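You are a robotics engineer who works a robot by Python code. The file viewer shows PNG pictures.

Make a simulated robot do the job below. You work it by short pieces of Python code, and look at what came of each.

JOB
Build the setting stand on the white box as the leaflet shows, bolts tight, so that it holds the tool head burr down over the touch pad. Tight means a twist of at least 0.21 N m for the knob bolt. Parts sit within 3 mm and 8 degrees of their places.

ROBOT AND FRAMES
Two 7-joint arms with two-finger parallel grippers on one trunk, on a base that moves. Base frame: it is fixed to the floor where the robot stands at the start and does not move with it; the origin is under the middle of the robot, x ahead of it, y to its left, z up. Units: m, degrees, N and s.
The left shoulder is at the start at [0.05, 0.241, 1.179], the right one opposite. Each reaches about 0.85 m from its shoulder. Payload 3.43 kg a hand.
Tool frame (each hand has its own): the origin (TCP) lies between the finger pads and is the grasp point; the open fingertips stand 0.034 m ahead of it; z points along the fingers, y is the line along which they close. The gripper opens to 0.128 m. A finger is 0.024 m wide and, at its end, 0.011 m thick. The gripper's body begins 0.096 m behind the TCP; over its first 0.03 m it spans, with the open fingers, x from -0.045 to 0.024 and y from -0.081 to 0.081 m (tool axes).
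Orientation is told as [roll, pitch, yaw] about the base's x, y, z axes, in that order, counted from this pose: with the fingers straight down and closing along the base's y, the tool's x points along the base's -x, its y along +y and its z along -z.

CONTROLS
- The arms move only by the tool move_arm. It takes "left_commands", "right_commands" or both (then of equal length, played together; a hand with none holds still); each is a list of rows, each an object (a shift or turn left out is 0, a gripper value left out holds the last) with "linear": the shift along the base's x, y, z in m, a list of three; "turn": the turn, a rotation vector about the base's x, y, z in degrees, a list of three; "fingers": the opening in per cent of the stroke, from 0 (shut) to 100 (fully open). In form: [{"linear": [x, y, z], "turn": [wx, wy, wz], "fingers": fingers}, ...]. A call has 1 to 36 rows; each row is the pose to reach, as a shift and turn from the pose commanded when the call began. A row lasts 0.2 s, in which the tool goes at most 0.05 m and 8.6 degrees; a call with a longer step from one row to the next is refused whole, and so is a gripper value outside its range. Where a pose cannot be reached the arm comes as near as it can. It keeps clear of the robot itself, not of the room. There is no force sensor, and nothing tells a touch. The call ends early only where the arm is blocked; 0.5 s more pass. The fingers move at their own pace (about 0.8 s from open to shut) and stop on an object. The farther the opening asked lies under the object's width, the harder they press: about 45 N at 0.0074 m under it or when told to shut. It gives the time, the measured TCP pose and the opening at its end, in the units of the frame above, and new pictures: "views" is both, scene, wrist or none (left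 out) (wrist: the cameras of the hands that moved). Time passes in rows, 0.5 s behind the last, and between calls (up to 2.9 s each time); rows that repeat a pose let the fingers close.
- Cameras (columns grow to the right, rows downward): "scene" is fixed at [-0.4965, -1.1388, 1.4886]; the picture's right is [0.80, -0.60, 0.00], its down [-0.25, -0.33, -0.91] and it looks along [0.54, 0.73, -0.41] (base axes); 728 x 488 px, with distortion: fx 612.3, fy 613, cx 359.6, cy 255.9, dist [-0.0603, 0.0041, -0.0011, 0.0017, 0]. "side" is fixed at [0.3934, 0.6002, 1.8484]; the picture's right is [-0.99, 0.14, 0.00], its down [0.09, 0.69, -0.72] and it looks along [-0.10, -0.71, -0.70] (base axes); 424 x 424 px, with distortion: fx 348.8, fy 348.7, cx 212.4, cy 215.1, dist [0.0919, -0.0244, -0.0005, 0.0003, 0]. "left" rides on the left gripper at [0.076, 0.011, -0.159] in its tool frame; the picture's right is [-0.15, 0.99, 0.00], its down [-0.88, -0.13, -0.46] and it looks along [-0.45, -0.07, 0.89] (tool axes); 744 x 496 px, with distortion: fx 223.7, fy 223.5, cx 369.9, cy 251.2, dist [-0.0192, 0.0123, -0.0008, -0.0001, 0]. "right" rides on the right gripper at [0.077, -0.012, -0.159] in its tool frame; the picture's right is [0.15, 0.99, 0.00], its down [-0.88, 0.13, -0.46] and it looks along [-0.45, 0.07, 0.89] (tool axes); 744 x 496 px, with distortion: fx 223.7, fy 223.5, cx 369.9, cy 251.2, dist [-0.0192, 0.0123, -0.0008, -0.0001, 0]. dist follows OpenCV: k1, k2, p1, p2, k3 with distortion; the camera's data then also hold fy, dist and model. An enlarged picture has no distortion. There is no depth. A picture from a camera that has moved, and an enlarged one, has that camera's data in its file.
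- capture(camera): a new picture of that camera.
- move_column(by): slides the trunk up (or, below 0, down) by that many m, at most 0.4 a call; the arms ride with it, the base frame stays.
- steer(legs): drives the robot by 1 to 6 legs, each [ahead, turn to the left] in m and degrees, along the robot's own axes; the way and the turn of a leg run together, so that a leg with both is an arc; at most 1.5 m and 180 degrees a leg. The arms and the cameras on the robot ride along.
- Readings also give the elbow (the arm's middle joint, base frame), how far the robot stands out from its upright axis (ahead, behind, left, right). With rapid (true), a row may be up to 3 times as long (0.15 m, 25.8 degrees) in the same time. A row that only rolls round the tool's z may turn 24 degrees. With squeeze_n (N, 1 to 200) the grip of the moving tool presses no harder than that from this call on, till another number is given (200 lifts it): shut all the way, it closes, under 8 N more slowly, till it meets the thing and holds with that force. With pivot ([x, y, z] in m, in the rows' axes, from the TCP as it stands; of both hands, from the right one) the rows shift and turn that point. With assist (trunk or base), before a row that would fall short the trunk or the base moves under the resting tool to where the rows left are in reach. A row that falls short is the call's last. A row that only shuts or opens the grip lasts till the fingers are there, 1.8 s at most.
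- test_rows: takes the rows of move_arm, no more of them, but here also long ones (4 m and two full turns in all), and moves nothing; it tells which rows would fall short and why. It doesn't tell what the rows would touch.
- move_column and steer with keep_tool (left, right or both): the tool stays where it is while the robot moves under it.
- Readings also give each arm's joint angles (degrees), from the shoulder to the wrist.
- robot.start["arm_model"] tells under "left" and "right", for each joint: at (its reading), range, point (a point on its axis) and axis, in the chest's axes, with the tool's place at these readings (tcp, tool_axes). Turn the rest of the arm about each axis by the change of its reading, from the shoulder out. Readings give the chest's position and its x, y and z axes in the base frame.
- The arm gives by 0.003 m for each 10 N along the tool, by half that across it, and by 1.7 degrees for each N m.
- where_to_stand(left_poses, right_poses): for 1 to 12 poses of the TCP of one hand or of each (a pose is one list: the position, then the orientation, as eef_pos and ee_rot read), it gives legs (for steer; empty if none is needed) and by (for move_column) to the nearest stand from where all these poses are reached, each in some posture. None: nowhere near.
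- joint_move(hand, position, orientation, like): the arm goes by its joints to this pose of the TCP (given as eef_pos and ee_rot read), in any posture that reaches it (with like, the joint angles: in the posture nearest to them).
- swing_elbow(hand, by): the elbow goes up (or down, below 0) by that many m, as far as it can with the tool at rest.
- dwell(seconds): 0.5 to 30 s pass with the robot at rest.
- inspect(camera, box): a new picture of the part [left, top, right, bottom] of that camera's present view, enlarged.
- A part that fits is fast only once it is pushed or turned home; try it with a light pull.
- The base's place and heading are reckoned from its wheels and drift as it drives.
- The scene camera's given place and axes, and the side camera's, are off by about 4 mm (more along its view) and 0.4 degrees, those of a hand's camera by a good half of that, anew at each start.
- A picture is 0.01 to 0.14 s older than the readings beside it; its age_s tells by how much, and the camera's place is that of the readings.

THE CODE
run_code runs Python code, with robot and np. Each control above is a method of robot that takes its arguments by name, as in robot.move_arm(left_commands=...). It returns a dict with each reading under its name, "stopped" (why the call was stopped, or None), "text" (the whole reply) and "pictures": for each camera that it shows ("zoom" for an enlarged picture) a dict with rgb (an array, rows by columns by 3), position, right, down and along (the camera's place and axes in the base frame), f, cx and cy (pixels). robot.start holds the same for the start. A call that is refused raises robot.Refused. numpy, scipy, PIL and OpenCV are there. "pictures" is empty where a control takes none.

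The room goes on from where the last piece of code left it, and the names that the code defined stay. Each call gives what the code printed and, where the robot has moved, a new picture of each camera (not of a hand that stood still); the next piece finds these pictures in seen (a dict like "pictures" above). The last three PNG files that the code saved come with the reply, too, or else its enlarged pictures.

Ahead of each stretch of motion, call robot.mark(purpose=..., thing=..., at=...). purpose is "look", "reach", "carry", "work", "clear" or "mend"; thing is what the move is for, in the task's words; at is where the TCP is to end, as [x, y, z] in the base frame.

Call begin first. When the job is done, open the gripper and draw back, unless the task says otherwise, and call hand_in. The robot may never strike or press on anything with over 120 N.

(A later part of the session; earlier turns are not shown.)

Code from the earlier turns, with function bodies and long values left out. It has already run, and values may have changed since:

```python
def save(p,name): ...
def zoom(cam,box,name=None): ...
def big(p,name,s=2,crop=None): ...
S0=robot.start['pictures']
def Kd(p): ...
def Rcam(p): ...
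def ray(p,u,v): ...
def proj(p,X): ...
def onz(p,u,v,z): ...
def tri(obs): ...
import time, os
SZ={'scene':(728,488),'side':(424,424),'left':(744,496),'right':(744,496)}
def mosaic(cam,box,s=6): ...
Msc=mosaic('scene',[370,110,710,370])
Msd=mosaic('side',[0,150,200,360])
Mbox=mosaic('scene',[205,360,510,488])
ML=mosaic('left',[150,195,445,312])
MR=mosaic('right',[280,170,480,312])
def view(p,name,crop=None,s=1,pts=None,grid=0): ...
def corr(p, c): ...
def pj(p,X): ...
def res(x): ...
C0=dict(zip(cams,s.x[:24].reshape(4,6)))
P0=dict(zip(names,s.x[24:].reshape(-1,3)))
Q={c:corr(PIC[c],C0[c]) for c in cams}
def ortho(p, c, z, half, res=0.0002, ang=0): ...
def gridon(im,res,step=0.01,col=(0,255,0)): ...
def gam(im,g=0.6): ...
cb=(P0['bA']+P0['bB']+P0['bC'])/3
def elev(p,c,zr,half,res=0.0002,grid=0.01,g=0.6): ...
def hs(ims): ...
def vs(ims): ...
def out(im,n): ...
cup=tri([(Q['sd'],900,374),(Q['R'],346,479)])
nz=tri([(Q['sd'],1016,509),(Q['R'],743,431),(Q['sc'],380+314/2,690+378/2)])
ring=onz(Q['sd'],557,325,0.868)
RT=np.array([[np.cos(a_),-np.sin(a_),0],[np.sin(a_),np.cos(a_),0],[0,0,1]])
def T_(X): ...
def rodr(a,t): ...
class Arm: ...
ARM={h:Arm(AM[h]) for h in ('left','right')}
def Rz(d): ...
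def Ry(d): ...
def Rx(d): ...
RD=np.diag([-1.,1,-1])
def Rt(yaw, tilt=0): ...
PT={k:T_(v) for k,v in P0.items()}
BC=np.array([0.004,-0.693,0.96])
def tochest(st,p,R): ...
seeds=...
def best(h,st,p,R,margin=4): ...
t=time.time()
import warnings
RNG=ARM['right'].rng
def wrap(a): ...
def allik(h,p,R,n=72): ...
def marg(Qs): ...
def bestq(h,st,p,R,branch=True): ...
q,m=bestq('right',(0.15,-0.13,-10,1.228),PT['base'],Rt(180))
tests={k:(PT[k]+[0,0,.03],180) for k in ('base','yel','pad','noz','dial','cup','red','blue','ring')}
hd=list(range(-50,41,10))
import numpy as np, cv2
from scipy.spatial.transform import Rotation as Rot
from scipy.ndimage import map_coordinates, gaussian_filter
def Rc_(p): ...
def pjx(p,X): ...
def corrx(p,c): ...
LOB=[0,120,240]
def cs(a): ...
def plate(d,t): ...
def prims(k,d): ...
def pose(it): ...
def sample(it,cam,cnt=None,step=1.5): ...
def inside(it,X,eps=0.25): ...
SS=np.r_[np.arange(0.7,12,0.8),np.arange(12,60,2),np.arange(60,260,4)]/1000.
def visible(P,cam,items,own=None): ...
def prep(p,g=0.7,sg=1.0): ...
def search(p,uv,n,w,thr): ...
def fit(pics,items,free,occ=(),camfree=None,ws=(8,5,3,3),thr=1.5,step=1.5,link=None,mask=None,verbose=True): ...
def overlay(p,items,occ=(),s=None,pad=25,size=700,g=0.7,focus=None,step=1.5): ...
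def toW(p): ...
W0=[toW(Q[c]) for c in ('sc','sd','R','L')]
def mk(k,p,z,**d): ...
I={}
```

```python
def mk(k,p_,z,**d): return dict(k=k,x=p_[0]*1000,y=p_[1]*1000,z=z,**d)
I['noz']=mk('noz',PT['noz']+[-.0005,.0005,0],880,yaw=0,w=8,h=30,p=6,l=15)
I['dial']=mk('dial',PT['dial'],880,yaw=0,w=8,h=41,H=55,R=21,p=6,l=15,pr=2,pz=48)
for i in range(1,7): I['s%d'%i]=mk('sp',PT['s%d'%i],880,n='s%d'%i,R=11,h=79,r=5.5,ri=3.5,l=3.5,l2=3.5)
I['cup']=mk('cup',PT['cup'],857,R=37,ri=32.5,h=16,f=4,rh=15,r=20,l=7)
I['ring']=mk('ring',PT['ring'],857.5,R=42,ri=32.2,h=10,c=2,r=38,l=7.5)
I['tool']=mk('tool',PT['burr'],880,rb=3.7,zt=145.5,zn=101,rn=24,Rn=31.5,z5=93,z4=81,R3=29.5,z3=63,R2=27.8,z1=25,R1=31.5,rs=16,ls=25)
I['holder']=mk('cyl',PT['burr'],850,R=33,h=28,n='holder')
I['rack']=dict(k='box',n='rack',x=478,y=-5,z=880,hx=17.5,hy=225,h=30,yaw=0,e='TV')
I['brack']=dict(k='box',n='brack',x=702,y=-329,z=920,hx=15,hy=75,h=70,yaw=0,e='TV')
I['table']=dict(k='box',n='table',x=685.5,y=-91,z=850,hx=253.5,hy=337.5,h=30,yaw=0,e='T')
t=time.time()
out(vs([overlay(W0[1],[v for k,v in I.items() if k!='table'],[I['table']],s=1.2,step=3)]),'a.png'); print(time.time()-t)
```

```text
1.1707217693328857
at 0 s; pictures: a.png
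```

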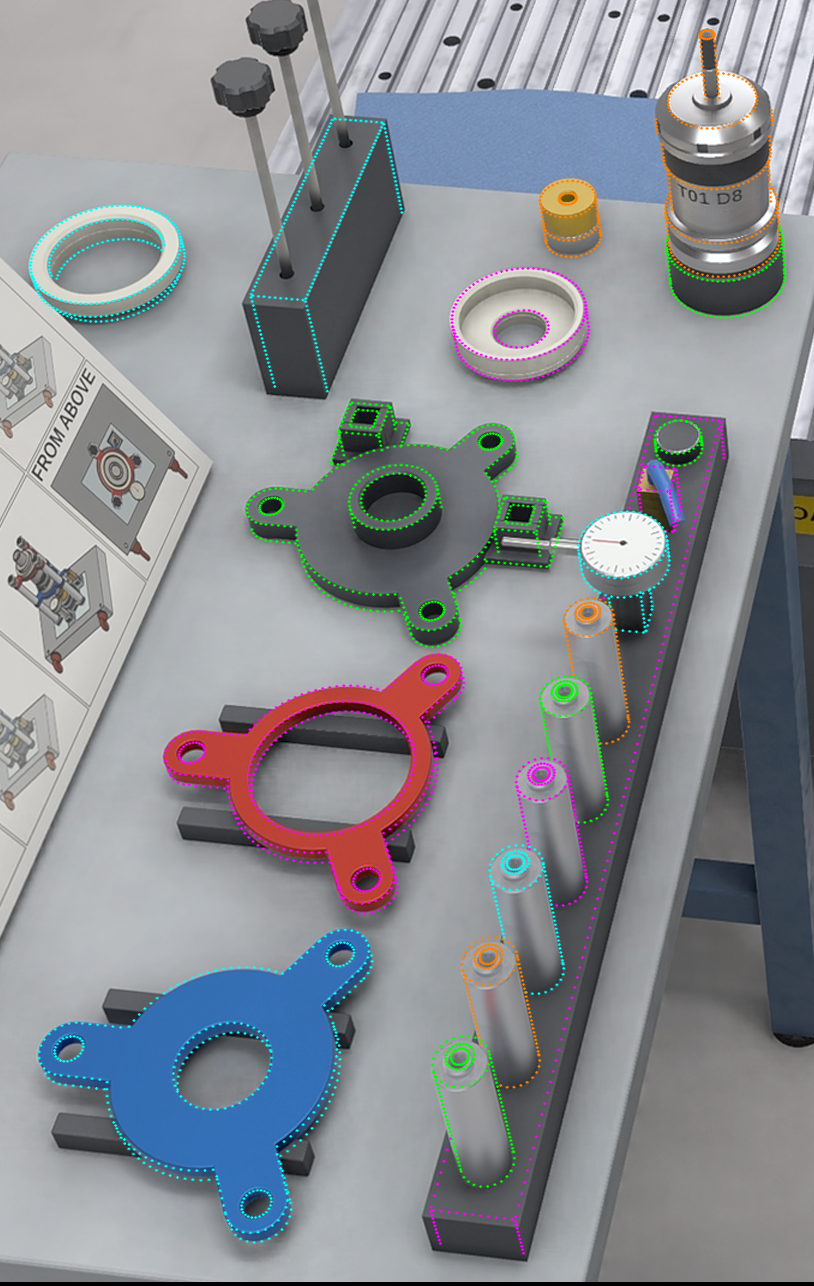

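```python
def rpy2R(e): return Rot.from_euler('xyz',e,degrees=True).as_matrix()@RD
def hand_item(p,R,w): return dict(k='hand',x=p[0]*1000,y=p[1]*1000,z=p[2]*1000,R0=R,w=w*1000)
st=robot.start
for i,h in((2,'right'),(3,'left')):
    W0[i]['occ']=[hand_item(T_(st[h+'_eef_pos']),RT.T@rpy2R(st[h+'_ee_rot']),st[h+'_width'])]
I['red'].update(R=46,ri=37.5);I['blue'].update(R=46,ri=20);I['rack'].update(hx=19,hy=226,y=-6);I['brack'].update(hx=16,hy=76)
def F(it,keys,s=3): return [(it,k,s) for k in keys.split()]
def others(*its): return [v for v in I.values() if all(v is not i for i in its)]
t=time.time()
for n,keys in dict(base='x y z yaw R L lw lh t bo bi bh dx nx ny pw ph sw sh si',red='x y z yaw R ri L lw lh t',blue='x y z yaw R ri L lw lh t',yel='x y z R ri m h',pad='x y z R h',noz='x y z yaw w h',dial='x y z yaw w h H R',cup='x y z R h f rh',ring='x y z R ri h r l',rack='x y z hx hy yaw h',brack='x y z hx hy yaw h',holder='x y z R h',table='x y z hx hy yaw',tool='x y z rb zt zn rn Rn R3 z3 R2 z1 R1').items():
    fit(W0,[I[n]],F(I[n],keys,2),others(I[n]),ws=(5,3,2,2),step=1.5 if n not in('table','rack') else 4)
for i in range(1,7):
    it=I['s%d'%i]; fit(W0,[it],F(it,'x y z R h r ri l',1),others(it),ws=(4,3,2,2))
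print(time.time()-t)
```

```text
fit n=2887 med=0.35 inl=0.82 base.x=617.85(0.07) base.y=-157.25(0.05) base.z=852.40(0.21) base.yaw=-0.05(0.05) base.R=51.75(0.09) base.L=67.90(0.10) base.lw=12.77(0.07) base.lh=6.15(0.09) base.t=11.51(0.22) base.bo=22.58(0.10) base.bi=16.41(0.09) base.bh=26.66(0.23) base.dx=-65.82(0.14) base.nx=31.98(0.15) base.ny=-58.03(0.12) base.pw=17.36(0.12) base.ph=4.37(0.25) base.sw=11.22(0.06) base.sh=23.39(0.26) base.si=6.39(0.12)
fit n=2151 med=0.33 inl=0.84 red.x=603.14(0.05) red.y=5.74(0.05) red.z=864.66(0.14) red.yaw=-0.06(0.05) red.R=46.78(0.08) red.ri=37.47(0.07) red.L=67.83(0.09) red.lw=12.81(0.05) red.lh=6.39(0.09) red.t=7.00(0.15)
fit n=1457 med=0.47 inl=0.82 blue.x=603.34(0.07) blue.y=162.53(0.06) blue.z=863.50(0.14) blue.yaw=-0.04(0.06) blue.R=46.55(0.10) blue.ri=20.48(0.09) blue.L=67.81(0.11) blue.lw=12.69(0.07) blue.lh=6.43(0.12) blue.t=7.54(0.15)
fit n=763 med=0.42 inl=0.85 yel.x=580.88(0.08) yel.y=-394.72(0.07) yel.z=850.19(0.28) yel.R=15.81(0.05) yel.ri=4.54(0.17) yel.m=13.45(0.31) yel.h=31.05(0.29)
fit n=333 med=0.42 inl=0.90 pad.x=478.19(0.13) pad.y=-207.20(0.11) pad.z=879.87(0.26) pad.R=11.69(0.09) pad.h=8.97(0.30)
fit n=335 med=0.47 inl=0.86 noz.x=477.99(0.12) noz.y=-157.36(0.15) noz.z=879.89(0.59) noz.yaw=0.42(0.91) noz.w=7.80(0.07) noz.h=29.78(0.59)
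fit n=780 med=0.39 inl=0.83 dial.x=478.06(0.07) dial.y=-92.11(0.08) dial.z=880.00(0.49) dial.yaw=-0.73(0.89) dial.w=7.92(0.09) dial.h=39.94(0.52) dial.H=55.59(0.50) dial.R=19.85(0.06)
fit n=661 med=0.49 inl=0.92 cup.x=590.12(0.09) cup.y=-304.76(0.09) cup.z=856.56(0.20) cup.R=36.73(0.08) cup.h=15.78(0.23) cup.f=3.01(0.27) cup.rh=14.85(0.11)
fit n=366 med=0.40 inl=0.72 ring.x=838.07(0.20) ring.y=-330.82(0.16) ring.z=857.78(0.21) ring.R=41.82(0.11) ring.ri=32.23(0.19) ring.h=9.72(0.21) ring.r=38.00(2.00) ring.l=7.50(2.00)
fit n=547 med=0.18 inl=0.82 rack.x=478.43(0.10) rack.y=-4.65(0.14) rack.z=878.97(0.15) rack.hx=20.01(0.07) rack.hy=227.28(0.14) rack.yaw=-0.01(0.02) rack.h=30.00(2.00)
fit n=820 med=0.24 inl=0.92 brack.x=703.03(0.11) brack.y=-330.34(0.22) brack.z=918.81(0.09) brack.hx=16.95(0.06) brack.hy=76.52(0.22) brack.yaw=-0.10(0.08) brack.h=70.00(2.00)
fit n=518 med=0.32 inl=0.85 holder.x=484.96(0.07) holder.y=-371.89(0.07) holder.z=849.40(0.16) holder.R=32.79(0.05) holder.h=28.53(0.21)
fit n=785 med=0.34 inl=0.85 table.x=687.27(0.16) table.y=-91.90(0.07) table.z=848.59(0.10) table.hx=253.83(0.14) table.hy=339.73(0.08) table.yaw=-0.06(0.02)
fit n=1606 med=0.43 inl=0.89 tool.x=485.03(0.04) tool.y=-371.95(0.04) tool.z=880.65(0.14) tool.rb=3.66(0.06) tool.zt=144.86(0.20) tool.zn=100.87(0.17) tool.rn=23.73(0.07) tool.Rn=31.43(0.11) tool.R3=29.48(0.10) tool.z3=63.00(0.22) tool.R2=27.51(0.11) tool.z1=24.99(0.19) tool.R1=31.23(0.07)
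fit n=600 med=0.41 inl=0.82 s1.x=478.12(0.08) s1.y=-27.09(0.09) s1.z=879.38(0.37) s1.R=10.89(0.07) s1.h=78.67(0.40) s1.r=5.47(0.24) s1.ri=3.29(0.17) s1.l=3.79(0.25)
fit n=601 med=0.43 inl=0.85 s2.x=478.01(0.09) s2.y=17.92(0.09) s2.z=879.39(0.37) s2.R=10.82(0.07) s2.h=78.61(0.40) s2.r=5.56(0.25) s2.ri=3.15(0.19) s2.l=3.74(0.26)
fit n=528 med=0.51 inl=0.84 s3.x=478.25(0.10) s3.y=62.88(0.11) s3.z=879.38(0.41) s3.R=10.95(0.09) s3.h=78.53(0.44) s3.r=5.76(0.25) s3.ri=3.34(0.18) s3.l=3.68(0.27)
fit n=485 med=0.49 inl=0.79 s4.x=478.22(0.10) s4.y=108.04(0.12) s4.z=879.54(0.38) s4.R=10.92(0.09) s4.h=78.28(0.41) s4.r=5.21(0.27) s4.ri=3.27(0.18) s4.l=3.83(0.27)
fit n=540 med=0.73 inl=0.67 s5.x=478.25(0.11) s5.y=152.46(0.11) s5.z=879.47(0.40) s5.R=10.71(0.09) s5.h=79.08(0.45) s5.r=4.58(0.21) s5.ri=3.53(0.22) s5.l=3.76(0.31)
fit n=492 med=0.57 inl=0.73 s6.x=478.66(0.10) s6.y=197.36(0.11) s6.z=879.82(0.48) s6.R=10.94(0.08) s6.h=78.88(0.51) s6.r=5.91(0.22) s6.ri=3.47(0.18) s6.l=3.19(0.32)
8.466171264648438
at 0 s; pictures: none, as the robot has not moved
```

```python
from scipy.spatial.transform import Slerp
class G: pass
g=G(); g.Rwo=RT.T.copy(); g.two=np.zeros(3); g.last=robot.start; g.C={'right':C0['R'].copy(),'left':C0['L'].copy(),'scene':C0['sc'].copy(),'side':C0['sd'].copy()}; g.log=[]
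def o2w(p,R=None): return (g.Rwo@p+g.two) if R is None else (g.Rwo@p+g.two,g.Rwo@R)
def w2o(p,R=None): return (g.Rwo.T@(np.asarray(p)-g.two)) if R is None else (g.Rwo.T@(np.asarray(p)-g.two),g.Rwo.T@R)
def readO(h,r=None):
    r=r or g.last; return np.array(r[h+'_eef_pos'],float),rpy2R(r[h+'_ee_rot'])
def read(h,r=None): return o2w(*readO(h,r))
g.cmd={h:readO(h) for h in('left','right')}; g.f={'left':100.,'right':100.}
def cmd(h): return o2w(*g.cmd[h])
def R2rpy(R): return Rot.from_matrix(R@RD.T).as_euler('xyz',degrees=True)
def pc(w): return float(np.clip(w/0.128*100,0,100))
def plan(p0,R0,wps,acc=0.018):
    # wps: dict(p,R,v,r); returns dense poses, times (rows) and waypoint parameter
    P=[np.array(p0,float)];Rs=[R0];V=[];Rr=[]
    for w in wps:
        P.append(np.array(w.get('p',P[-1]),float));Rs.append(w.get('R',Rs[-1]));V.append(w.get('v',0.046));Rr.append(w.get('r',0.04))
    n=len(wps); rv=[Rot.from_matrix(Rs[i+1]@Rs[i].T).as_rotvec() if 'rv' not in wps[i] else np.radians(wps[i]['rv']) for i in range(n)]
    K=0.05/np.radians(8.6)
    L=[max(np.linalg.norm(P[i+1]-P[i]),K*np.linalg.norm(rv[i]),1e-6) for i in range(n)]
    def at(i,s): return P[i]+s*(P[i+1]-P[i]),Rot.from_rotvec(s*rv[i])*Rot.from_matrix(Rs[i])
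    cut=[0]+[min(Rr[i],0.5*L[i] if i>0 else 0.9*L[i],0.5*L[i+1] if i<n-2 else 0.9*L[i+1]) for i in range(n-1)]+[0]
    pts=[];rot=[];vm=[];par=[]
    for i in range(n):
        a,b=cut[i]/L[i],1-cut[i+1]/L[i]
        for s in np.linspace(a,b,max(2,int((b-a)*L[i]/0.001)+2))[(1 if pts else 0):]:
            p,R=at(i,s);pts.append(p);rot.append(R);vm.append(V[i]);par.append(i+s)
        if i<n-1 and cut[i+1]>0:
            c=cut[i+1]/L[i+1]
            for u in np.linspace(0,1,max(4,int(2*cut[i+1]/0.001)))[1:]:
                s1=1-(1-b)*(1-u)**2; s2=c*u*u
                pts.append(at(i,s1)[0]+s2*(P[i+2]-P[i+1])); rot.append(Rot.from_rotvec(s2*rv[i+1])*at(i,s1)[1]); vm.append(V[i]+(V[i+1]-V[i])*u); par.append(i+s1+s2)
    pts=np.array(pts);rot=Rot.concatenate(rot);vm=np.array(vm)
    ds=np.maximum(np.linalg.norm(np.diff(pts,axis=0),axis=1),K*(rot[1:]*rot[:-1].inv()).magnitude())+1e-9
    v=vm.copy();v[0]=v[-1]=min(0.004,vm.min())
    for i in range(1,len(v)): v[i]=min(v[i],np.sqrt(v[i-1]**2+2*acc*ds[i-1]))
    for i in range(len(v)-2,-1,-1): v[i]=min(v[i],np.sqrt(v[i+1]**2+2*acc*ds[i]))
    t=np.r_[0,np.cumsum(ds/((v[1:]+v[:-1])/2))]
    return pts,rot,t,np.array(par)
def mkrows(h,wps,N=None,start=None):
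    p0,R0=start or cmd(h); pts,rot,t,par=plan(p0,R0,wps); N=max(N or 0,int(np.ceil(t[-1])),1)
    tt=np.linspace(0,t[-1],N+1)[1:]; P=np.c_[[np.interp(tt,t,pts[:,k]) for k in range(3)]].T; Rs=Slerp(t,rot)(np.clip(tt,0,t[-1])).as_matrix(); pa=np.interp(tt,t,par)
    Fs=[]
    for a in pa:
        i=min(int(a-1e-9),len(wps)-1); f=None
        for w in wps[:i+1]: f=w.get('f',f)
        Fs.append(f)
    return [(P[i],Rs[i],Fs[i]) for i in range(N)]
def torows(h,poses):
    p0,R0=g.cmd[h]; rows=[]
    for p,R,f in poses:
        po,Ro=w2o(p,R); r={'linear':[float(x) for x in po-p0],'turn':[float(x) for x in Rot.from_matrix(Ro@R0.T).as_rotvec(degrees=True)]}
        if f is not None: r['fingers']=float(f)
        rows.append(r)
    return rows
def show(r,hs_=('right',)):
    print('t=%.1f stopped=%s chest=%s base=%s'%(r['time_s'],r['stopped'],np.array(r['chest position']),r['robot x, y, heading']))
    for h in hs_:
        p,R=read(h,r);pc_,Rc=cmd(h)
        print(' ',h,(p*1000).round(1),R2rpy(R).round(2),'w=%.1f'%(r[h+'_width']*1000),'| read-cmd',((p-pc_)*1000).round(2),Rot.from_matrix(R@Rc.T).as_rotvec(degrees=True).round(2),'q',r[h+'_joint angles'])
def play(poses,**kw):
    n=len(next(iter(poses.values())))
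    for a in range(0,n,36):
        r=robot.move_arm(**{h+'_commands':torows(h,ps[a:a+36]) for h,ps in poses.items()},**kw); g.last=r
        bad=r['stopped'] is not None
        for h,ps in poses.items():
            e=ps[a:a+36][-1]; g.cmd[h]=w2o(e[0],e[1])
            if e[2] is not None: g.f[h]=e[2]
        if bad or max(np.linalg.norm(read(h)[0]-cmd(h)[0]) for h in poses)>0.02:
            print('!!',r['text']); show(r,tuple(poses))
            for h in poses: g.cmd[h]=readO(h)
            raise RuntimeError('move ended short')
    show(r,tuple(poses)); return r
def go(h,*wps,hold=0,**kw):
    ps=mkrows(h,list(wps)); ps+=[ps[-1]]*hold; return play({h:ps},**kw)
def test(h,*wps):
    ps=mkrows(h,list(wps)); n=len(ps)
    if n>36: ps=[ps[int(round(i))] for i in np.linspace(0,n-1,36)]
    r=robot.test_rows(**{h+'_commands':torows(h,ps)}); print(n,'rows:',r['text']); return r
def mark(purpose,thing,p): robot.mark(purpose=purpose,thing=thing,at=[float(x) for x in w2o(np.array(p,float))])
# emulate the new stand: robot-frame targets in the present frame
def rf(p,R): return dict(p=o2w(np.array(p,float)),R=g.Rwo@R)
r=test('right',rf((0.38,-0.25,1.15),Rt(-90)),rf((0.488,-0.057,0.98),Rt(-180)))
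r=test('right',rf((0.38,-0.25,1.15),Rt(90)),rf((0.488,-0.057,0.98),Rt(180)))
r=test('right',rf((0.488,-0.057,0.98),Rt(0)))
r=test('left',rf((0.2,0.42,1.15),Rt(0)))
print(r)
```

```text
25 rows: right hand would fall short: row 20, 21, 22, 23, 24, 25 (row 20: joint 1, 2 at its end (1 is at the shoulder); short by 0.012 m and 3.0 degrees; another posture of the arm reaches the last pose; with assist the robot looks for a place from which the rows are in reach)
25 rows: right hand would fall short: row 7, 8, 9, 10, 11, 12, 13, 14, 15, 16, 17, 18, 19, 20, 21, 22, 23, 24, 25 (row 7: joint 6, 7 at its end (1 is at the shoulder); short by 0.016 m and 8.0 degrees; another posture of the arm reaches the last pose; with assist the robot looks for a place from which the rows are in reach)
13 rows: right hand would fall short: row 10, 11, 12, 13 (row 10: joint 1, 2 at its end (1 is at the shoulder); short by 0.021 m and 0.0 degrees; another posture of the arm reaches the last pose; with assist the robot looks for a place from which the rows are in reach)
13 rows: left hand would fall short: row 10, 11, 12, 13 (row 10: joint 1, 6 at its end (1 is at the shoulder); short by 0.021 m and 0.0 degrees; another posture of the arm reaches the last pose; with assist the robot looks for a place from which the rows are in reach)
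{'stopped': None, 'text': 'left hand would fall short: row 10, 11, 12, 13 (row 10: joint 1, 6 at its end (1 is at the shoulder); short by 0.021 m and 0.0 degrees; another posture of the arm reaches the last pose; with assist the robot looks for a place from which the rows are in reach)', 'left hand would fall short': 'row 10, 11, 12, 13 (row 10: joint 1, 6 at its end (1 is at the shoulder); short by 0.021 m and 0.0 degrees; another posture of the arm reaches the last pose; with assist the robot looks for a place from which the rows are in reach)', 'pictures': {}}
at 0 s; pictures: scene, side
```

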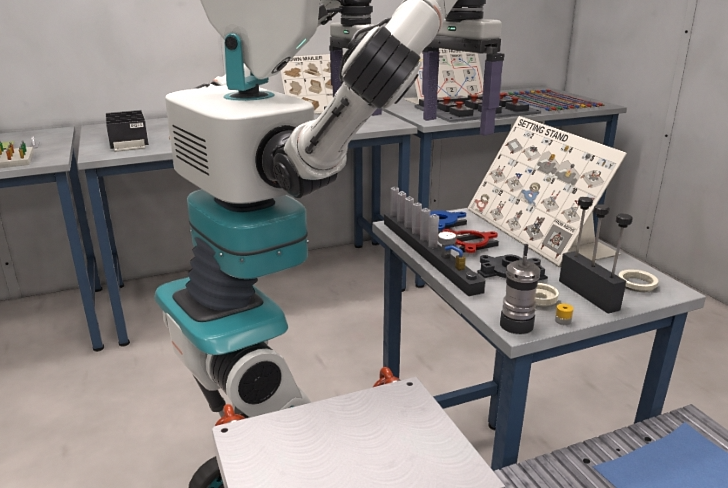

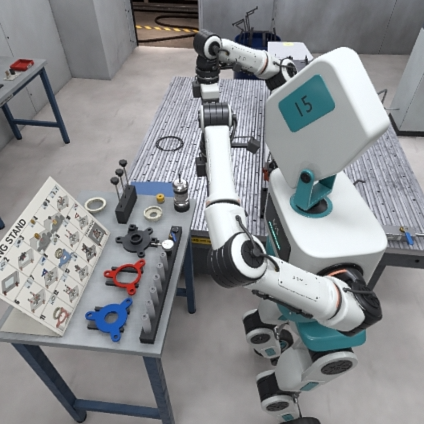

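```python
for p,y in (((0.3,0.38,1.12),0),((0.3,0.38,1.12),30),((0.28,0.42,1.10),-20),((0.33,0.36,1.15),0)):
    print(p,y); r=test('left',rf(p,Rt(y)))
ST=(0.13,-0.10,0,1.2)
for y in (180,150,210,90):
    for p in (PT['base']+[0,0,0.12],PT['base']+[0,0,0.04]):
        print(y,bestq('right',ST,p,Rt(y)))
tgt=RT@np.array([0.13,-0.10,0]); print(tgt,np.degrees(np.arctan2(tgt[1],tgt[0])),np.linalg.norm(tgt))
```

```text
(0.3, 0.38, 1.12) 0
12 rows: every row is in reach
(0.3, 0.38, 1.12) 30
12 rows: every row is in reach
(0.28, 0.42, 1.1) -20
13 rows: left hand would fall short: row 12, 13 (row 12: joint 1, 6 at its end (1 is at the shoulder); short by 0.022 m and 1.0 degrees; another posture of the arm reaches the last pose; with assist the robot looks for a place from which the rows are in reach)
(0.33, 0.36, 1.15) 0
12 rows: every row is in reach
180 (array([ 105.7694,   17.1223, -108.4414,   85.4892,  -73.5581,   78.0304,   64.186 ]), np.float64(36.96960695036552))
180 (array([  93.4764,   17.3199, -105.9791,   84.4467,  -85.1097,   75.4861,   66.0383]), np.float64(39.51388705769216))
150 (array([ 105.7694,   17.1223, -108.4414,   85.4892,  -73.5581,   78.0304,   94.186 ]), np.float64(36.96960695036557))
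150 (array([  93.4764,   17.3199, -105.9791,   84.4467,  -85.1097,   75.4861,   96.0383]), np.float64(39.51388705769216))
210 (array([ 105.7694,   17.1223, -108.4414,   85.4892,  -73.5581,   78.0304,   34.186 ]), np.float64(36.96960695036557))
210 (array([  93.4764,   17.3199, -105.9791,   84.4467,  -85.1097,   75.4861,   36.0383]), np.float64(39.51388705769216))
90 (array([ 115.1371,   12.8439, -122.0586,   85.4892,  -61.4686,   68.4891,  150.0682]), np.float64(21.9317804969387))
90 (array([ 105.8178,   11.7082, -124.1516,   84.4467,  -69.2458,   62.2119,  152.8069]), np.float64(19.193078300071193))
[ 0.1003 -0.1298  0.    ] -52.3185920288275 0.16401219466856726
at 0 s; pictures: scene, side
```

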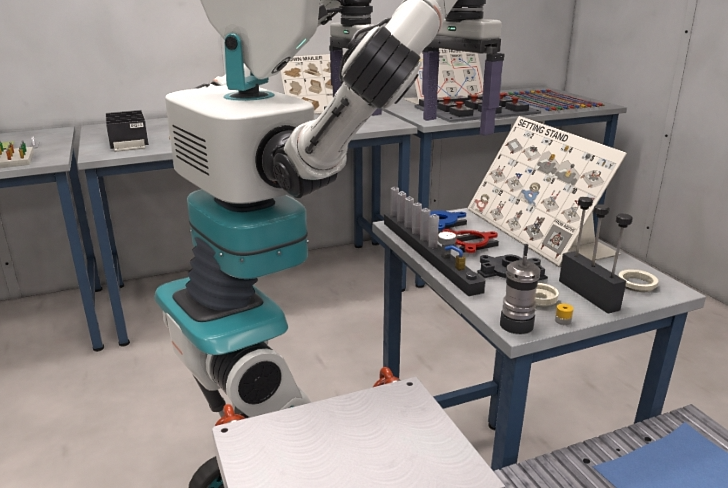

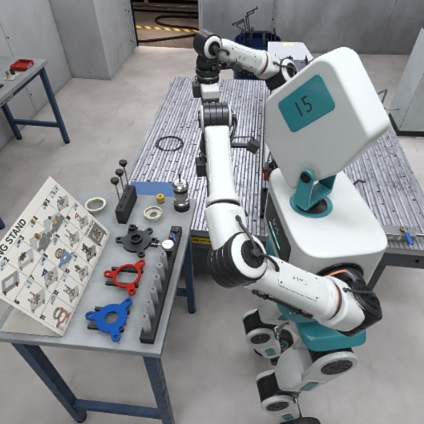

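```python
mark('reach','base plate',PT['base']+[0,0,0.12])
def steer(legs,**kw):
    r=robot.steer(legs=legs,**kw); g.last=r
    for h in('left','right'): g.cmd[h]=readO(h)
    show(r,('left','right')); return r
r=steer([[0,-52.3],[0.164,0],[0,37.55]])
print(r['text'])
```

```text
t=5.7 stopped=None chest=[ 0.0968 -0.1247  1.1777] base=[0.0941, -0.1227, -15.9]
  left [ 425.4 -149.9 1249.7] [ 0.    0.1  -0.75] w=127.8 | read-cmd [0. 0. 0.] [0. 0. 0.] q [124.5, 0.2, -69.2, 80.4, -56.5, 112.5, -86.3]
  right [ 394.6 -483.8 1278. ] [ 0.    0.   -0.75] w=128.1 | read-cmd [0. 0. 0.] [0. 0. 0.] q [12.2, 127.5, 25.2, 98.8, -42.5, 115.1, -155.5]
time_s: 5.7
left_eef_pos: [0.3732, -0.2533, 1.2497]
left_ee_rot: [0.0, 0.1, -15.5]
left_width: 0.1278
left_joint angles: [124.5, 0.2, -69.2, 80.4, -56.5, 112.5, -86.3]
left_elbow: [0.4475, 0.0128, 1.3591]
right_eef_pos: [0.2584, -0.5683, 1.278]
right_ee_rot: [0.0, 0.0, -15.5]
right_width: 0.1281
right_joint angles: [12.2, 127.5, 25.2, 98.8, -42.5, 115.1, -155.5]
right_elbow: [-0.0046, -0.5944, 1.3747]
trunk travel left (down, up): [-0.35, 0.051]
robot x, y, heading: [0.0941, -0.1227, -15.9]
stands out: [0.368, 0.28, 0.298, 0.555]
chest position: [0.0968, -0.1247, 1.1777]
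chest axes: [[0.9634, -0.2681, 0.0002], [0.2681, 0.9634, 0.0003], [-0.0003, -0.0003, 1.0]]
at 6 s; pictures: scene, right, left, side
```

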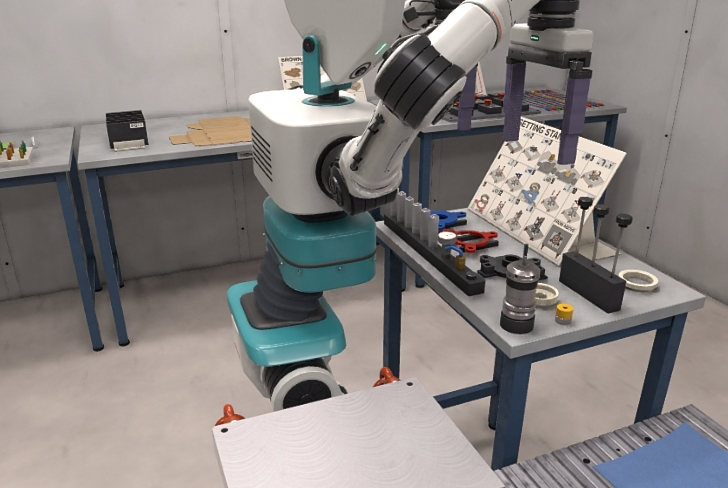

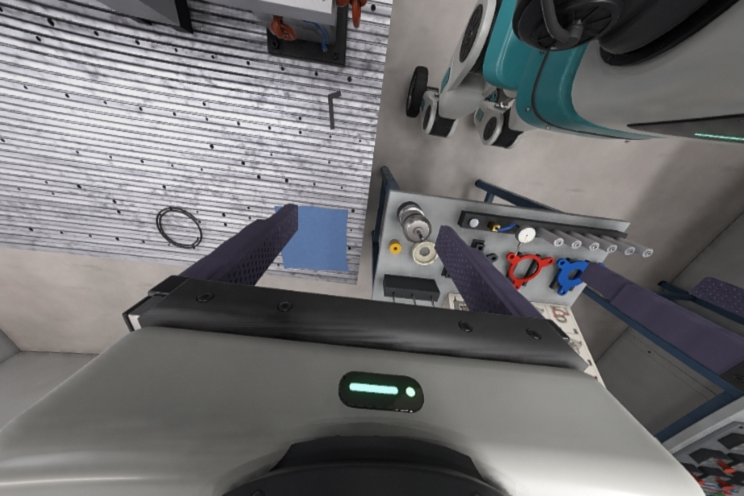

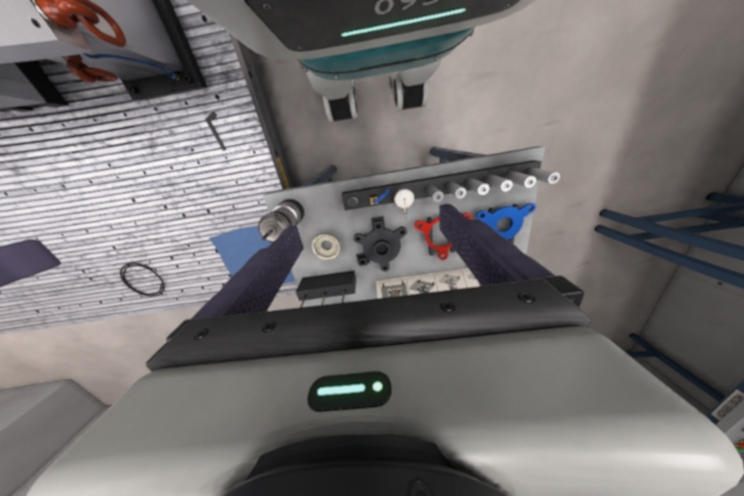

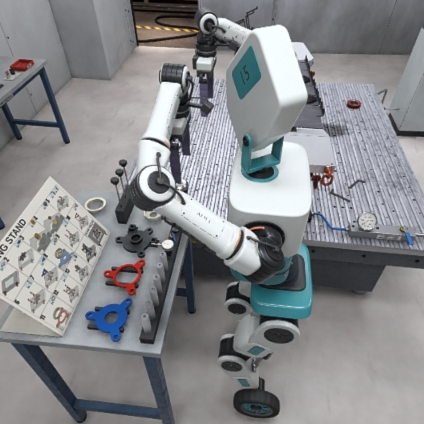

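```python
src=open('vis.py').read()
src=src.replace("return [corrx(p,x[nf+6*ci.index(i):nf+6*ci.index(i)+6]) if i in ci else p for i,p in enumerate(pics)]",
 "return [corrx(cur(p),x[nf+6*ci.index(i):nf+6*ci.index(i)+6]) if i in ci else cur(p) for i,p in enumerate(pics)]")
src=src.replace("def overlay(p,items,occ=(),s=None,pad=25,size=700,g=0.7,focus=None,step=1.5):\n","def overlay(p,items,occ=(),s=None,pad=25,size=700,g=0.7,focus=None,step=1.5):\n    p=cur(p)\n")
open('vis.py','w').write(src); exec(src)
# calibration dicts (mm, degrees)
CK='tx ty tz ax ay az'.split()
def c2d(n,c): return dict(k='cal',n=n,**dict(zip(CK,np.r_[c[:3]*1000,np.degrees(c[3:])])))
def d2c(d): return np.r_[[d[k]/1000 for k in CK[:3]],np.radians([d[k] for k in CK[3:]])]
CAL={k:c2d(k,v) for k,v in g.C.items()}
def newD(prev=None):
    d=dict(prev) if prev else dict(k='cal',x=0,y=0,z=0,yaw=0,rx=0,ry=0); d['n']='D'; return d
D0=newD(); g.D=newD()
PIV=np.array([0.13,-0.10,0.9])
def Dmat(d):
    R=Rot.from_rotvec(np.radians([d['rx'],d['ry'],d['yaw']])).as_matrix()
    return R@RT.T, PIV-R@PIV+np.array([d['x'],d['y'],d['z']])/1000
def useD(): g.Rwo,g.two=Dmat(g.D)
def cur(p):
    if 'cam' not in p: return p
    q=dict(p); Rw,tw=Dmat(p['D']); q['position']=Rw@p['pos0']+tw; q['right'],q['down'],q['along']=(Rw@p['R0']).T
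    q=corrx(q,d2c(CAL[p['cam']]))
    if 'adj' in p: q=corrx(q,p['adj'])
    if 'tcp' in p: q['occ']=[hand_item(Rw@t[0]+tw,Rw@t[1],t[2]) for t in p['tcp']]
    return q
def wrapP(p,cam,r=None,D=None):
    r=r or g.last; q=dict(p); q['cam']=cam; q['pos0']=np.array(p['position'],float); q['R0']=Rcam(p)
    q['D']=D0 if cam in('scene','side') else (D or g.D)
    hs_=[cam] if cam in('left','right') else ['left','right']
    T=[(*readO(h,r),r[h+'_width']) for h in hs_]
    if cam in('scene','side'):
        Rw,tw=Dmat(D or g.D); q['occ']=[hand_item(Rw@t[0]+tw,Rw@t[1],t[2]) for t in T]
    else: q['tcp']=T
    prep(q); return q
MNT={}
for h in('left','right'):
    p,R=readO(h,robot.start); MNT[h]=(R.T@(S0[h]['position']-p),R.T@Rcam(S0[h]))
def rawcam(cam):
    q={k:v for k,v in S0[cam].items() if k!='rgb'}
    if cam in MNT:
        p,R=read(cam); q['position']=p+R@MNT[cam][0]; Rc=R@MNT[cam][1]
    else: q['position']=T_(q['position']); Rc=RT.T@Rcam(S0[cam])
    q['right'],q['down'],q['along']=Rc.T; return corr(q,d2c(CAL[cam]))
def bbox(c,r,z0=None,z1=None):
    c=np.array(c,float); z0=c[2]-r if z0 is None else z0; z1=c[2]+r if z1 is None else z1
    return np.array([[c[0]+r*np.cos(a),c[1]+r*np.sin(a),z] for a in np.arange(8)*np.pi/4 for z in(z0,z1)])
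def snap(cam,pts,s=6,pad=3):
    uv=proj(rawcam(cam),pts); W,H=SZ[cam]; a=np.clip(uv.min(0)-pad,0,[W-5,H-5]); b=np.clip(uv.max(0)+pad,a+5,[W,H])
    return wrapP(mosaic(cam,[a[0],a[1],b[0],b[1]],s),cam)
def xyz(it): return np.array([it['x'],it['y'],it['z']])/1000
OLD=[wrapP(Msc,'scene',robot.start,D0),wrapP(Msd,'side',robot.start,D0),wrapP(MR,'right',robot.start,D0),wrapP(ML,'left',robot.start,D0),wrapP(Mbox,'scene',robot.start,D0)]
tabpts=np.array([[.44,-.42,.85],[.44,.24,.96],[.72,.24,.86],[.72,-.42,.92],[.48,-.37,1.03]])
I['wbox']=dict(k='wbox',x=6,y=-696.5,z=960,yaw=0,hx=147,hy=113,x1=-132,x2=130.5,y_=0,r=4.5)
src=src.replace("('t',x,d['y'],d['r']+.1,d['r'],-.2,0,'I') for x in (d['x1'],d['x2'])","('t',x,d['yh'],d['r']+.1,d['r'],-.2,0,'I') for x in (d['x1'],d['x2'])"); open('vis.py','w').write(src); exec(src)
I['wbox']['yh']=101.5
pR1=snap('right',tabpts,4); pL1=snap('left',tabpts,4)
bp=np.array([[-.15,-.57,.96],[.16,-.57,.96],[.16,-.82,.96],[-.15,-.82,.96]])
pS1=snap('side',bp,6); pRb=wrapP(mosaic('right',[130,0,380,83],6),'right'); pLb=wrapP(mosaic('left',[0,0,124,83],6),'left')
parts=[v for k,v in I.items() if k not in('table','wbox')]
out(vs([overlay(pR1,parts,size=1100,step=3),overlay(pL1,parts,size=1100,step=3)]),'a.png')
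out(vs([hs([overlay(pS1,[I['wbox']],size=700,step=5),overlay(pLb,[I['wbox']],s=0.9,pad=2000,step=5)]),overlay(pRb,[I['wbox']],s=0.9,pad=2000,step=5)]),'b.png')
```

```text
at 6 s; pictures: a.png, b.png
```

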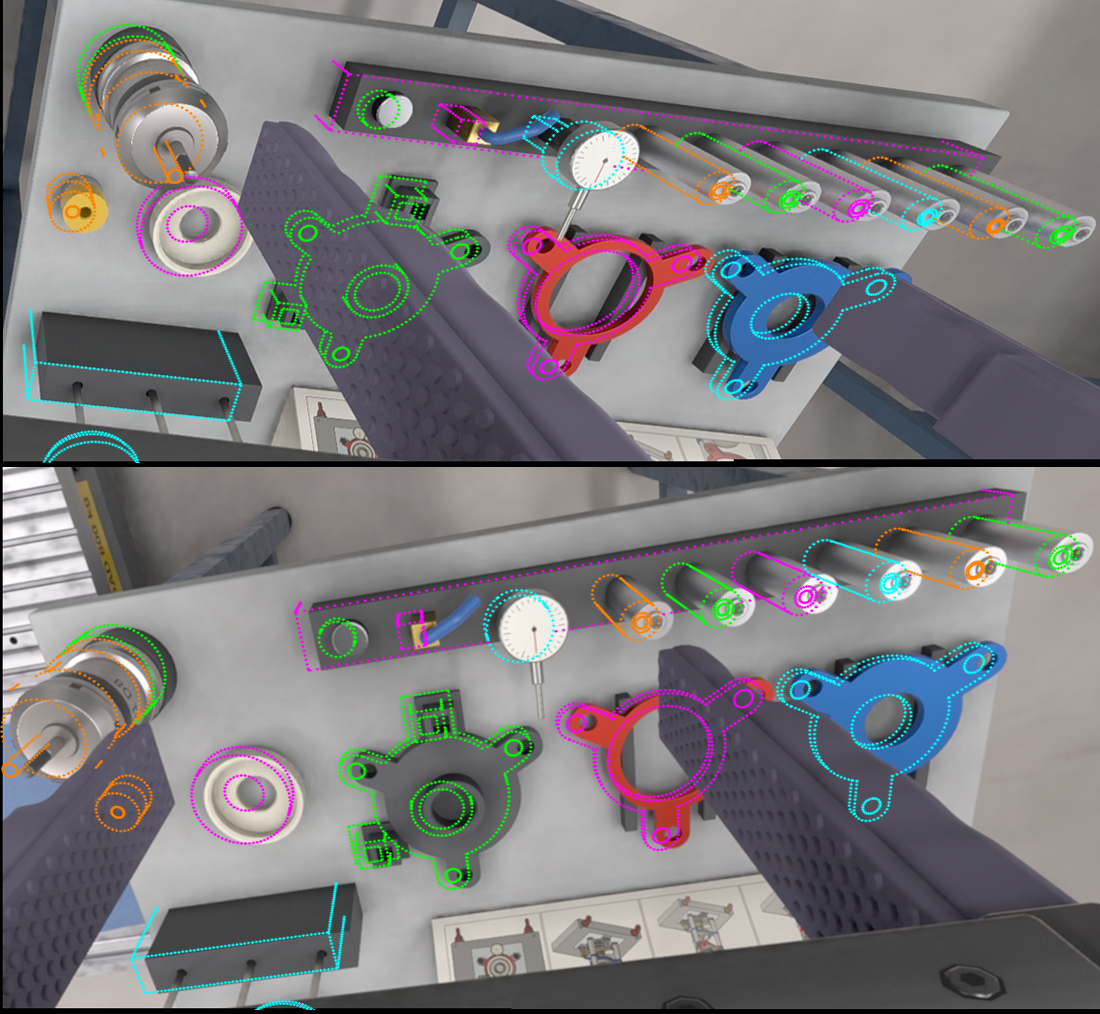

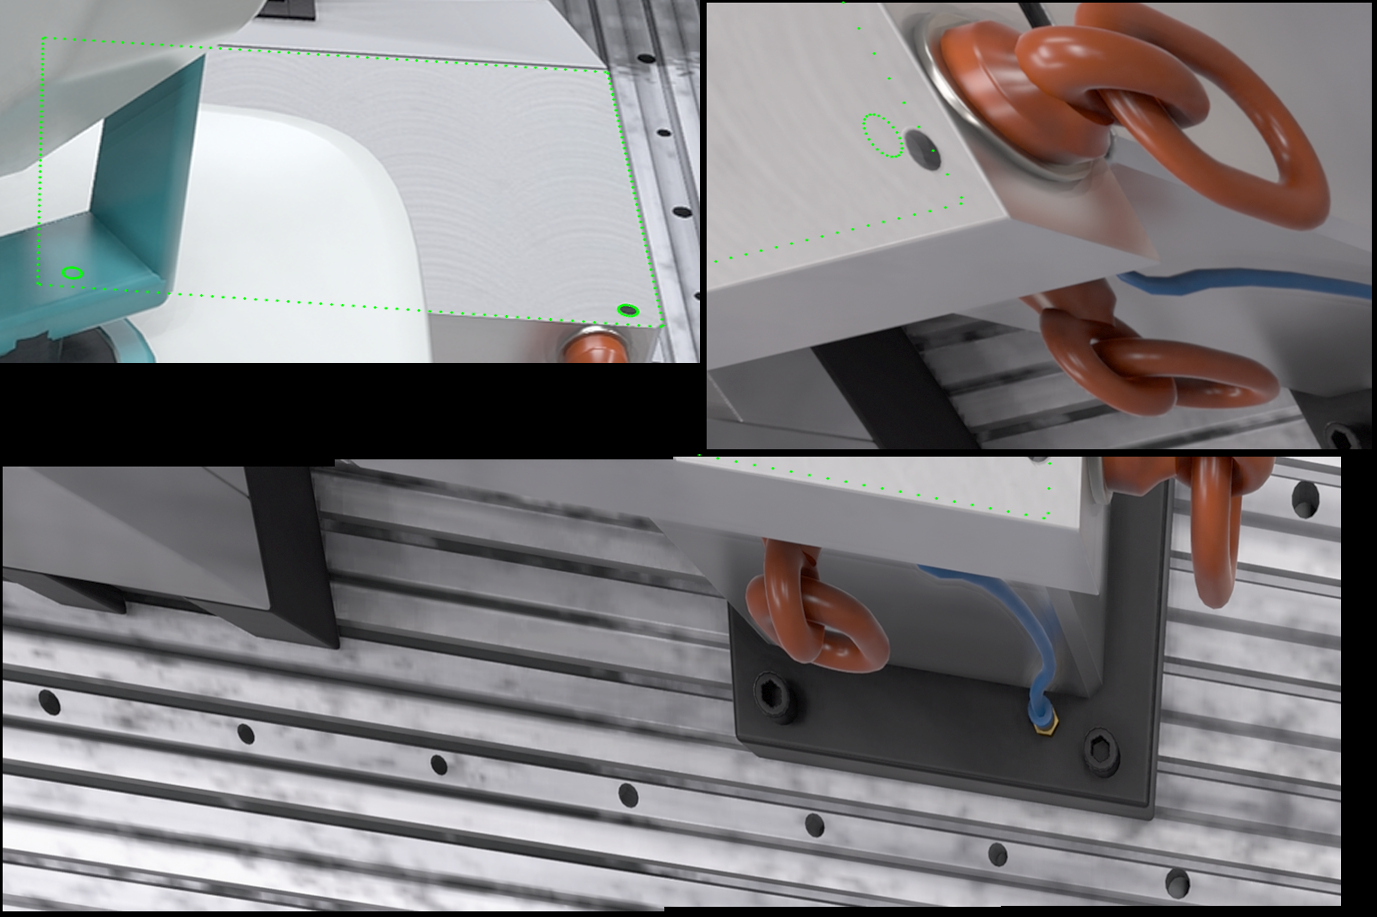

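```python
src=src.replace("""    v=~hid.reshape(len(P),-1).any(1)
""","""    v=~hid.reshape(len(P),-1).any(1)
    for it in items:
        if it['k']=='hand':
            t_=pose(it)[0]; s0=((t_-P)*D).sum(1); ss=np.clip(s0[:,None]+np.arange(-0.1,0.2,0.004)[None,:],0.001,L[:,None]-0.02)
            v&=~inside(it,(P[:,None]+ss[...,None]*D[:,None]).reshape(-1,3),-1.0).reshape(len(P),-1).any(1)
""")
open('vis.py','w').write(src); exec(src)
g.D.update(x=2,y=-9)
land=[I[k] for k in 'base red blue yel pad dial cup rack brack s1 s2 s3 s4 s5 s6 holder'.split()]
fit([pR1,pL1],land,F(g.D,'x y',10)+F(g.D,'yaw',1),[I['tool'],I['table']],ws=(12,8,5,3,2),step=3)
fit([pR1,pL1],land,F(g.D,'x y',10)+F(g.D,'yaw z',1)+F(g.D,'rx ry',.1),[I['tool'],I['table']],ws=(3,2),step=3)
useD()
out(vs([overlay(pR1,parts,size=900,step=3),overlay(pL1,parts,size=900,step=3),overlay(pLb,[I['wbox']],s=0.7,pad=2000,step=5)]),'a.png')
```

```text
fit n=3753 med=0.58 inl=0.79 D.x=-1.05(0.05) D.y=-7.00(0.11) D.yaw=-0.23(0.01)
fit n=3736 med=0.53 inl=0.79 D.x=-1.26(0.06) D.y=-6.73(0.15) D.yaw=-0.26(0.02) D.z=-0.11(0.31) D.rx=-0.05(0.03) D.ry=-0.08(0.04)
at 6 s; pictures: a.png
```

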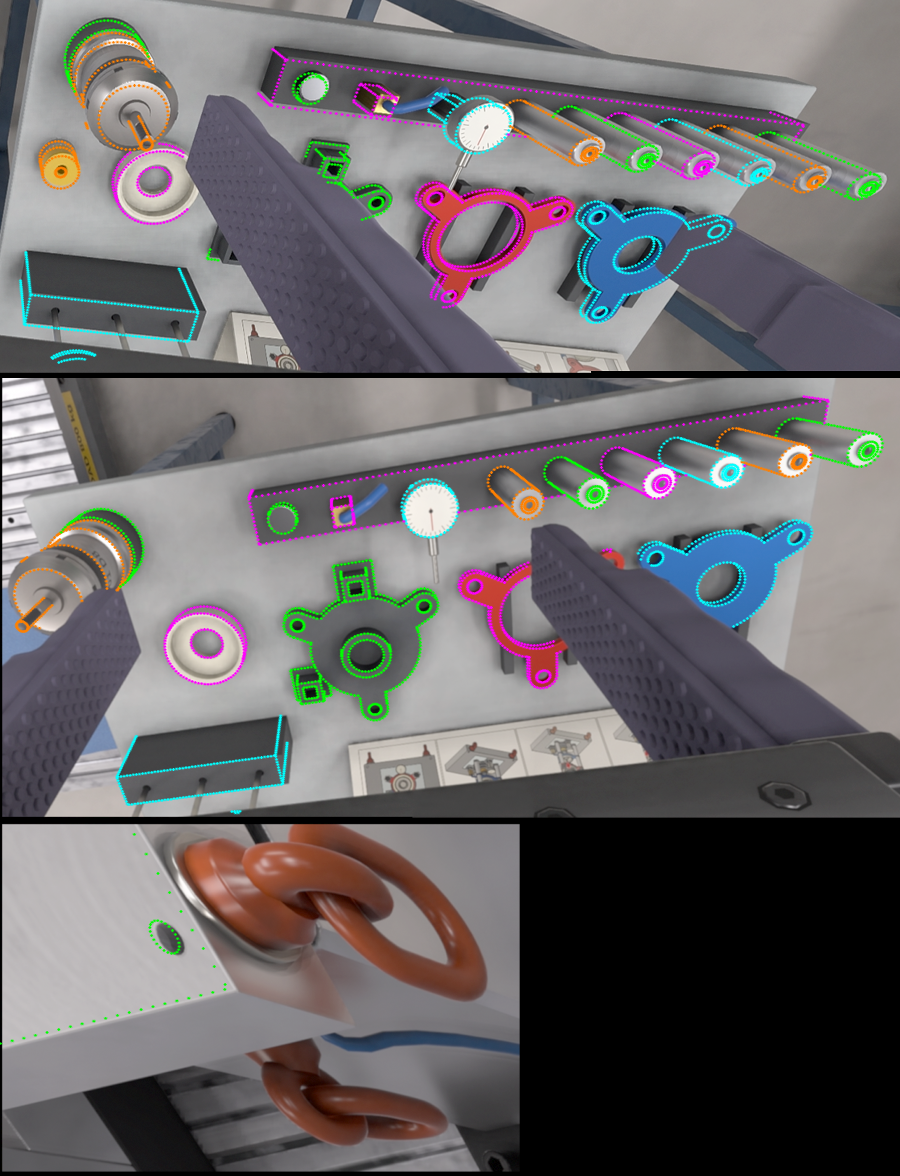

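```python
def stance():
    r=g.last; c=o2w(np.array(r['chest position'],float)); ax=g.Rwo@np.array(r['chest axes'],float)[:,0]
    hd=r['robot x, y, heading'][2]+np.degrees(np.arctan2(g.Rwo[1,0],g.Rwo[0,0]))
    return (c[0],c[1],hd,c[2])
print(stance())
def jmove(h,p,R,like):
    po,Ro=w2o(np.array(p,float),R)
    r=robot.joint_move(hand=h,position=[float(x) for x in po],orientation=[float(x) for x in R2rpy(Ro)],like=[float(x) for x in like]); g.last=r; g.cmd[h]=(po,Ro); show(r,(h,)); return r
pk=np.array([0.425,0.275,1.12])
mark('clear','left hand, out of the way',pk)
go('left',dict(p=pk,R=Rt(0)))
hv=np.r_[xyz(I['base'])[:2],1.16]
q,m=bestq('right',stance(),hv,Rt(180)); print(q,m)
mark('reach','base plate',hv)
r=jmove('right',hv,Rt(180),q)
```

```text
(np.float64(0.12373013818975379), np.float64(-0.10242767106000217), np.float64(-1.4137375962153254), np.float64(1.1775794574963876))
t=8.5 stopped=None chest=[ 0.0971 -0.1245  1.1776] base=[0.0941, -0.1227, -15.8]
  left [ 424.9  274.5 1119.2] [ 0.05 -0.08 -0.11] w=127.8 | read-cmd [-0.12 -0.48 -0.81] [ 0.05 -0.08 -0.11] q [151.2, 83.7, -116.7, 121.7, -65.4, 115.3, -137.1]
[ 132.0286    6.6846 -118.3342   65.9237  -43.6978   90.6887   47.3394] 24.311302080737107
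Traceback (most recent call last):
  File "code26", line 16, in <module>
    r=jmove('right',hv,Rt(180),q)
  File "code26", line 9, in jmove
    r=robot.joint_move(hand=h,position=[float(x) for x in po],orientation=[float(x) for x in R2rpy(Ro)],like=[float(x) for x in like]); g.last=r; g.cmd[h]=(po,Ro); show(r,(h,)); return r
Refused: it found no way there; nothing moved
at 8 s; pictures: scene, left, side
```

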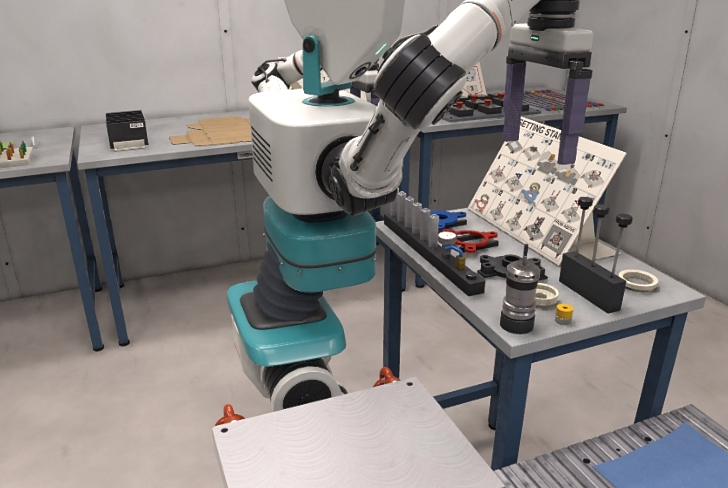

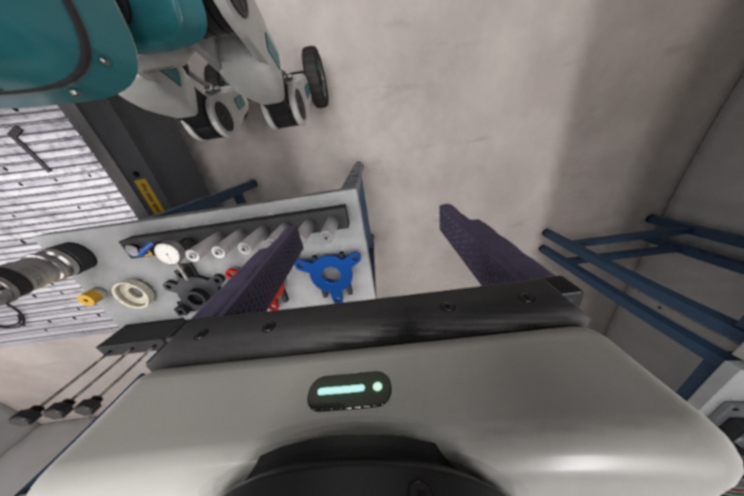

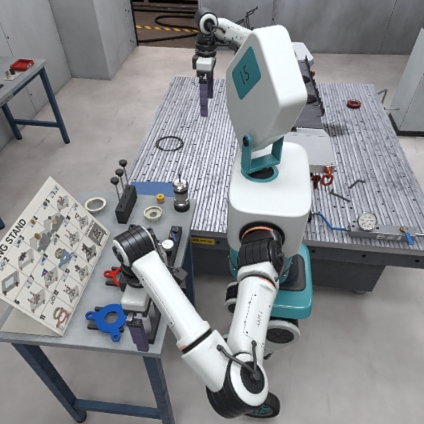

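```python
def fkW(h,q,st=None):
    st=st or stance(); p,R,P,A=ARM[h].fk(np.array(q,float)); Rs=Rz(st[2]); t=np.array([st[0],st[1],st[3]]); return Rs@p+t,Rs@R,P@Rs.T+t
def jdev(h,q0,q1,n=15):
    P=np.array([fkW(h,q0+(q1-q0)*s)[0] for s in np.linspace(0,1,n)]); a,b=P[0],P[-1]; u=(b-a)/np.linalg.norm(b-a); s=np.clip((P-a)@u,0,np.linalg.norm(b-a))
    return np.linalg.norm(P-a-np.outer(s,u),axis=1).max(),min(a[2],b[2])-P[:,2].min()
q0=np.array(g.last['right_joint angles'])
for p in ([0.618,-0.157,1.16],[0.618,-0.157,1.08],[0.55,-0.25,1.15],[0.5,-0.3,1.15]):
    pc_,Rc=tochest(stance(),p,Rt(180)); Qs,E=allik('right',pc_,Rc,48); m=marg(Qs); k=m>3
    L=sorted([(jdev('right',q0,q),q.round(0),round(mm)) for q,mm in zip(Qs[k],m[k])],key=lambda x:x[0][0])
    print(p)
    for l in L[:4]: print('  ',np.round(l[0],3),l[1],l[2])
```

```text
[0.618, -0.157, 1.16]
   [0.112 0.027] [ 142.   -2. -140.   66.  -22.   83.   36.] 7
   [0.118 0.022] [ 140.    1. -134.   66.  -29.   85.   40.] 13
   [0.123 0.019] [ 137.    4. -127.   66.  -35.   87.   43.] 20
   [0.129 0.016] [ 133.    6. -121.   66.  -42.   90.   46.] 25
[0.618, -0.157, 1.08]
   [0.101 0.014] [ 138.   -1. -142.   76.  -25.   71.   38.] 5
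   [0.107 0.01 ] [ 135.    2. -136.   76.  -32.   73.   43.] 11
   [0.115 0.007] [ 132.    5. -130.   76.  -39.   76.   47.] 17
   [0.123 0.004] [ 128.    8. -123.   76.  -46.   79.   50.] 24
[0.55, -0.25, 1.15]
   [0.086 0.014] [ 154.   17. -141.   94.  -29.   76.   38.] 6
   [0.09 0.01] [ 150.   21. -135.   94.  -35.   79.   43.] 12
   [0.095 0.007] [ 146.   24. -128.   94.  -41.   83.   47.] 19
   [0.101 0.005] [ 141.   27. -121.   94.  -47.   86.   52.] 26
[0.5, -0.3, 1.15]
   [0.027 0.   ] [-55. 135.  87. 107. -60. 103.  64.] 11
   [0.027 0.   ] [-47. 136.  77. 107. -56.  98.  61.] 11
   [0.027 0.   ] [-32. 141.  58. 107. -48.  88.  53.] 6
   [0.028 0.   ] [-39. 138.  67. 107. -52.  93.  57.] 9
at 8 s; pictures: none, as the robot has not moved
```

```python
done=False
for z in (1.16,1.12):
    hv=np.r_[xyz(I['base'])[:2],z]
    pc_,Rc=tochest(stance(),hv,Rt(180)); Qs,E=allik('right',pc_,Rc,36); m=marg(Qs); k=(m>10)&(Qs[:,5]>0)
    for q in sorted(Qs[k],key=lambda q:abs(q[2]+115)):
        try:
            mark('reach','base plate',hv); r=jmove('right',hv,Rt(180),q); done=True; print('ok',z,q.round(0)); break
        except robot.Refused as e: print(z,q.round(0),e)
    if done: break
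```

```text
1.16 [ 132.    7. -118.   66.  -44.   91.   47.] it found no way there; nothing moved
1.16 [ 127.    9. -109.   66.  -52.   95.   51.] it found no way there; nothing moved
1.16 [ 137.    4. -127.   66.  -35.   87.   43.] it found no way there; nothing moved
1.16 [ 122.   10. -100.   66.  -60.   99.   54.] it found no way there; nothing moved
1.16 [ 141.    0. -136.   66.  -27.   84.   38.] it found no way there; nothing moved
1.16 [116.  11. -90.  66. -68. 104.  57.] it found no way there; nothing moved
1.12 [ 125.   10. -111.   71.  -54.   90.   53.] it found no way there; nothing moved
1.12 [ 130.    8. -120.   71.  -45.   85.   49.] it found no way there; nothing moved
1.12 [ 119.   12. -102.   71.  -62.   95.   56.] it found no way there; nothing moved
1.12 [ 135.    5. -129.   71.  -37.   81.   45.] it found no way there; nothing moved
1.12 [ 139.    1. -137.   71.  -28.   78.   40.] it found no way there; nothing moved
1.12 [113.  13. -92.  71. -69. 100.  59.] it found no way there; nothing moved
at 8 s; pictures: scene, side
```

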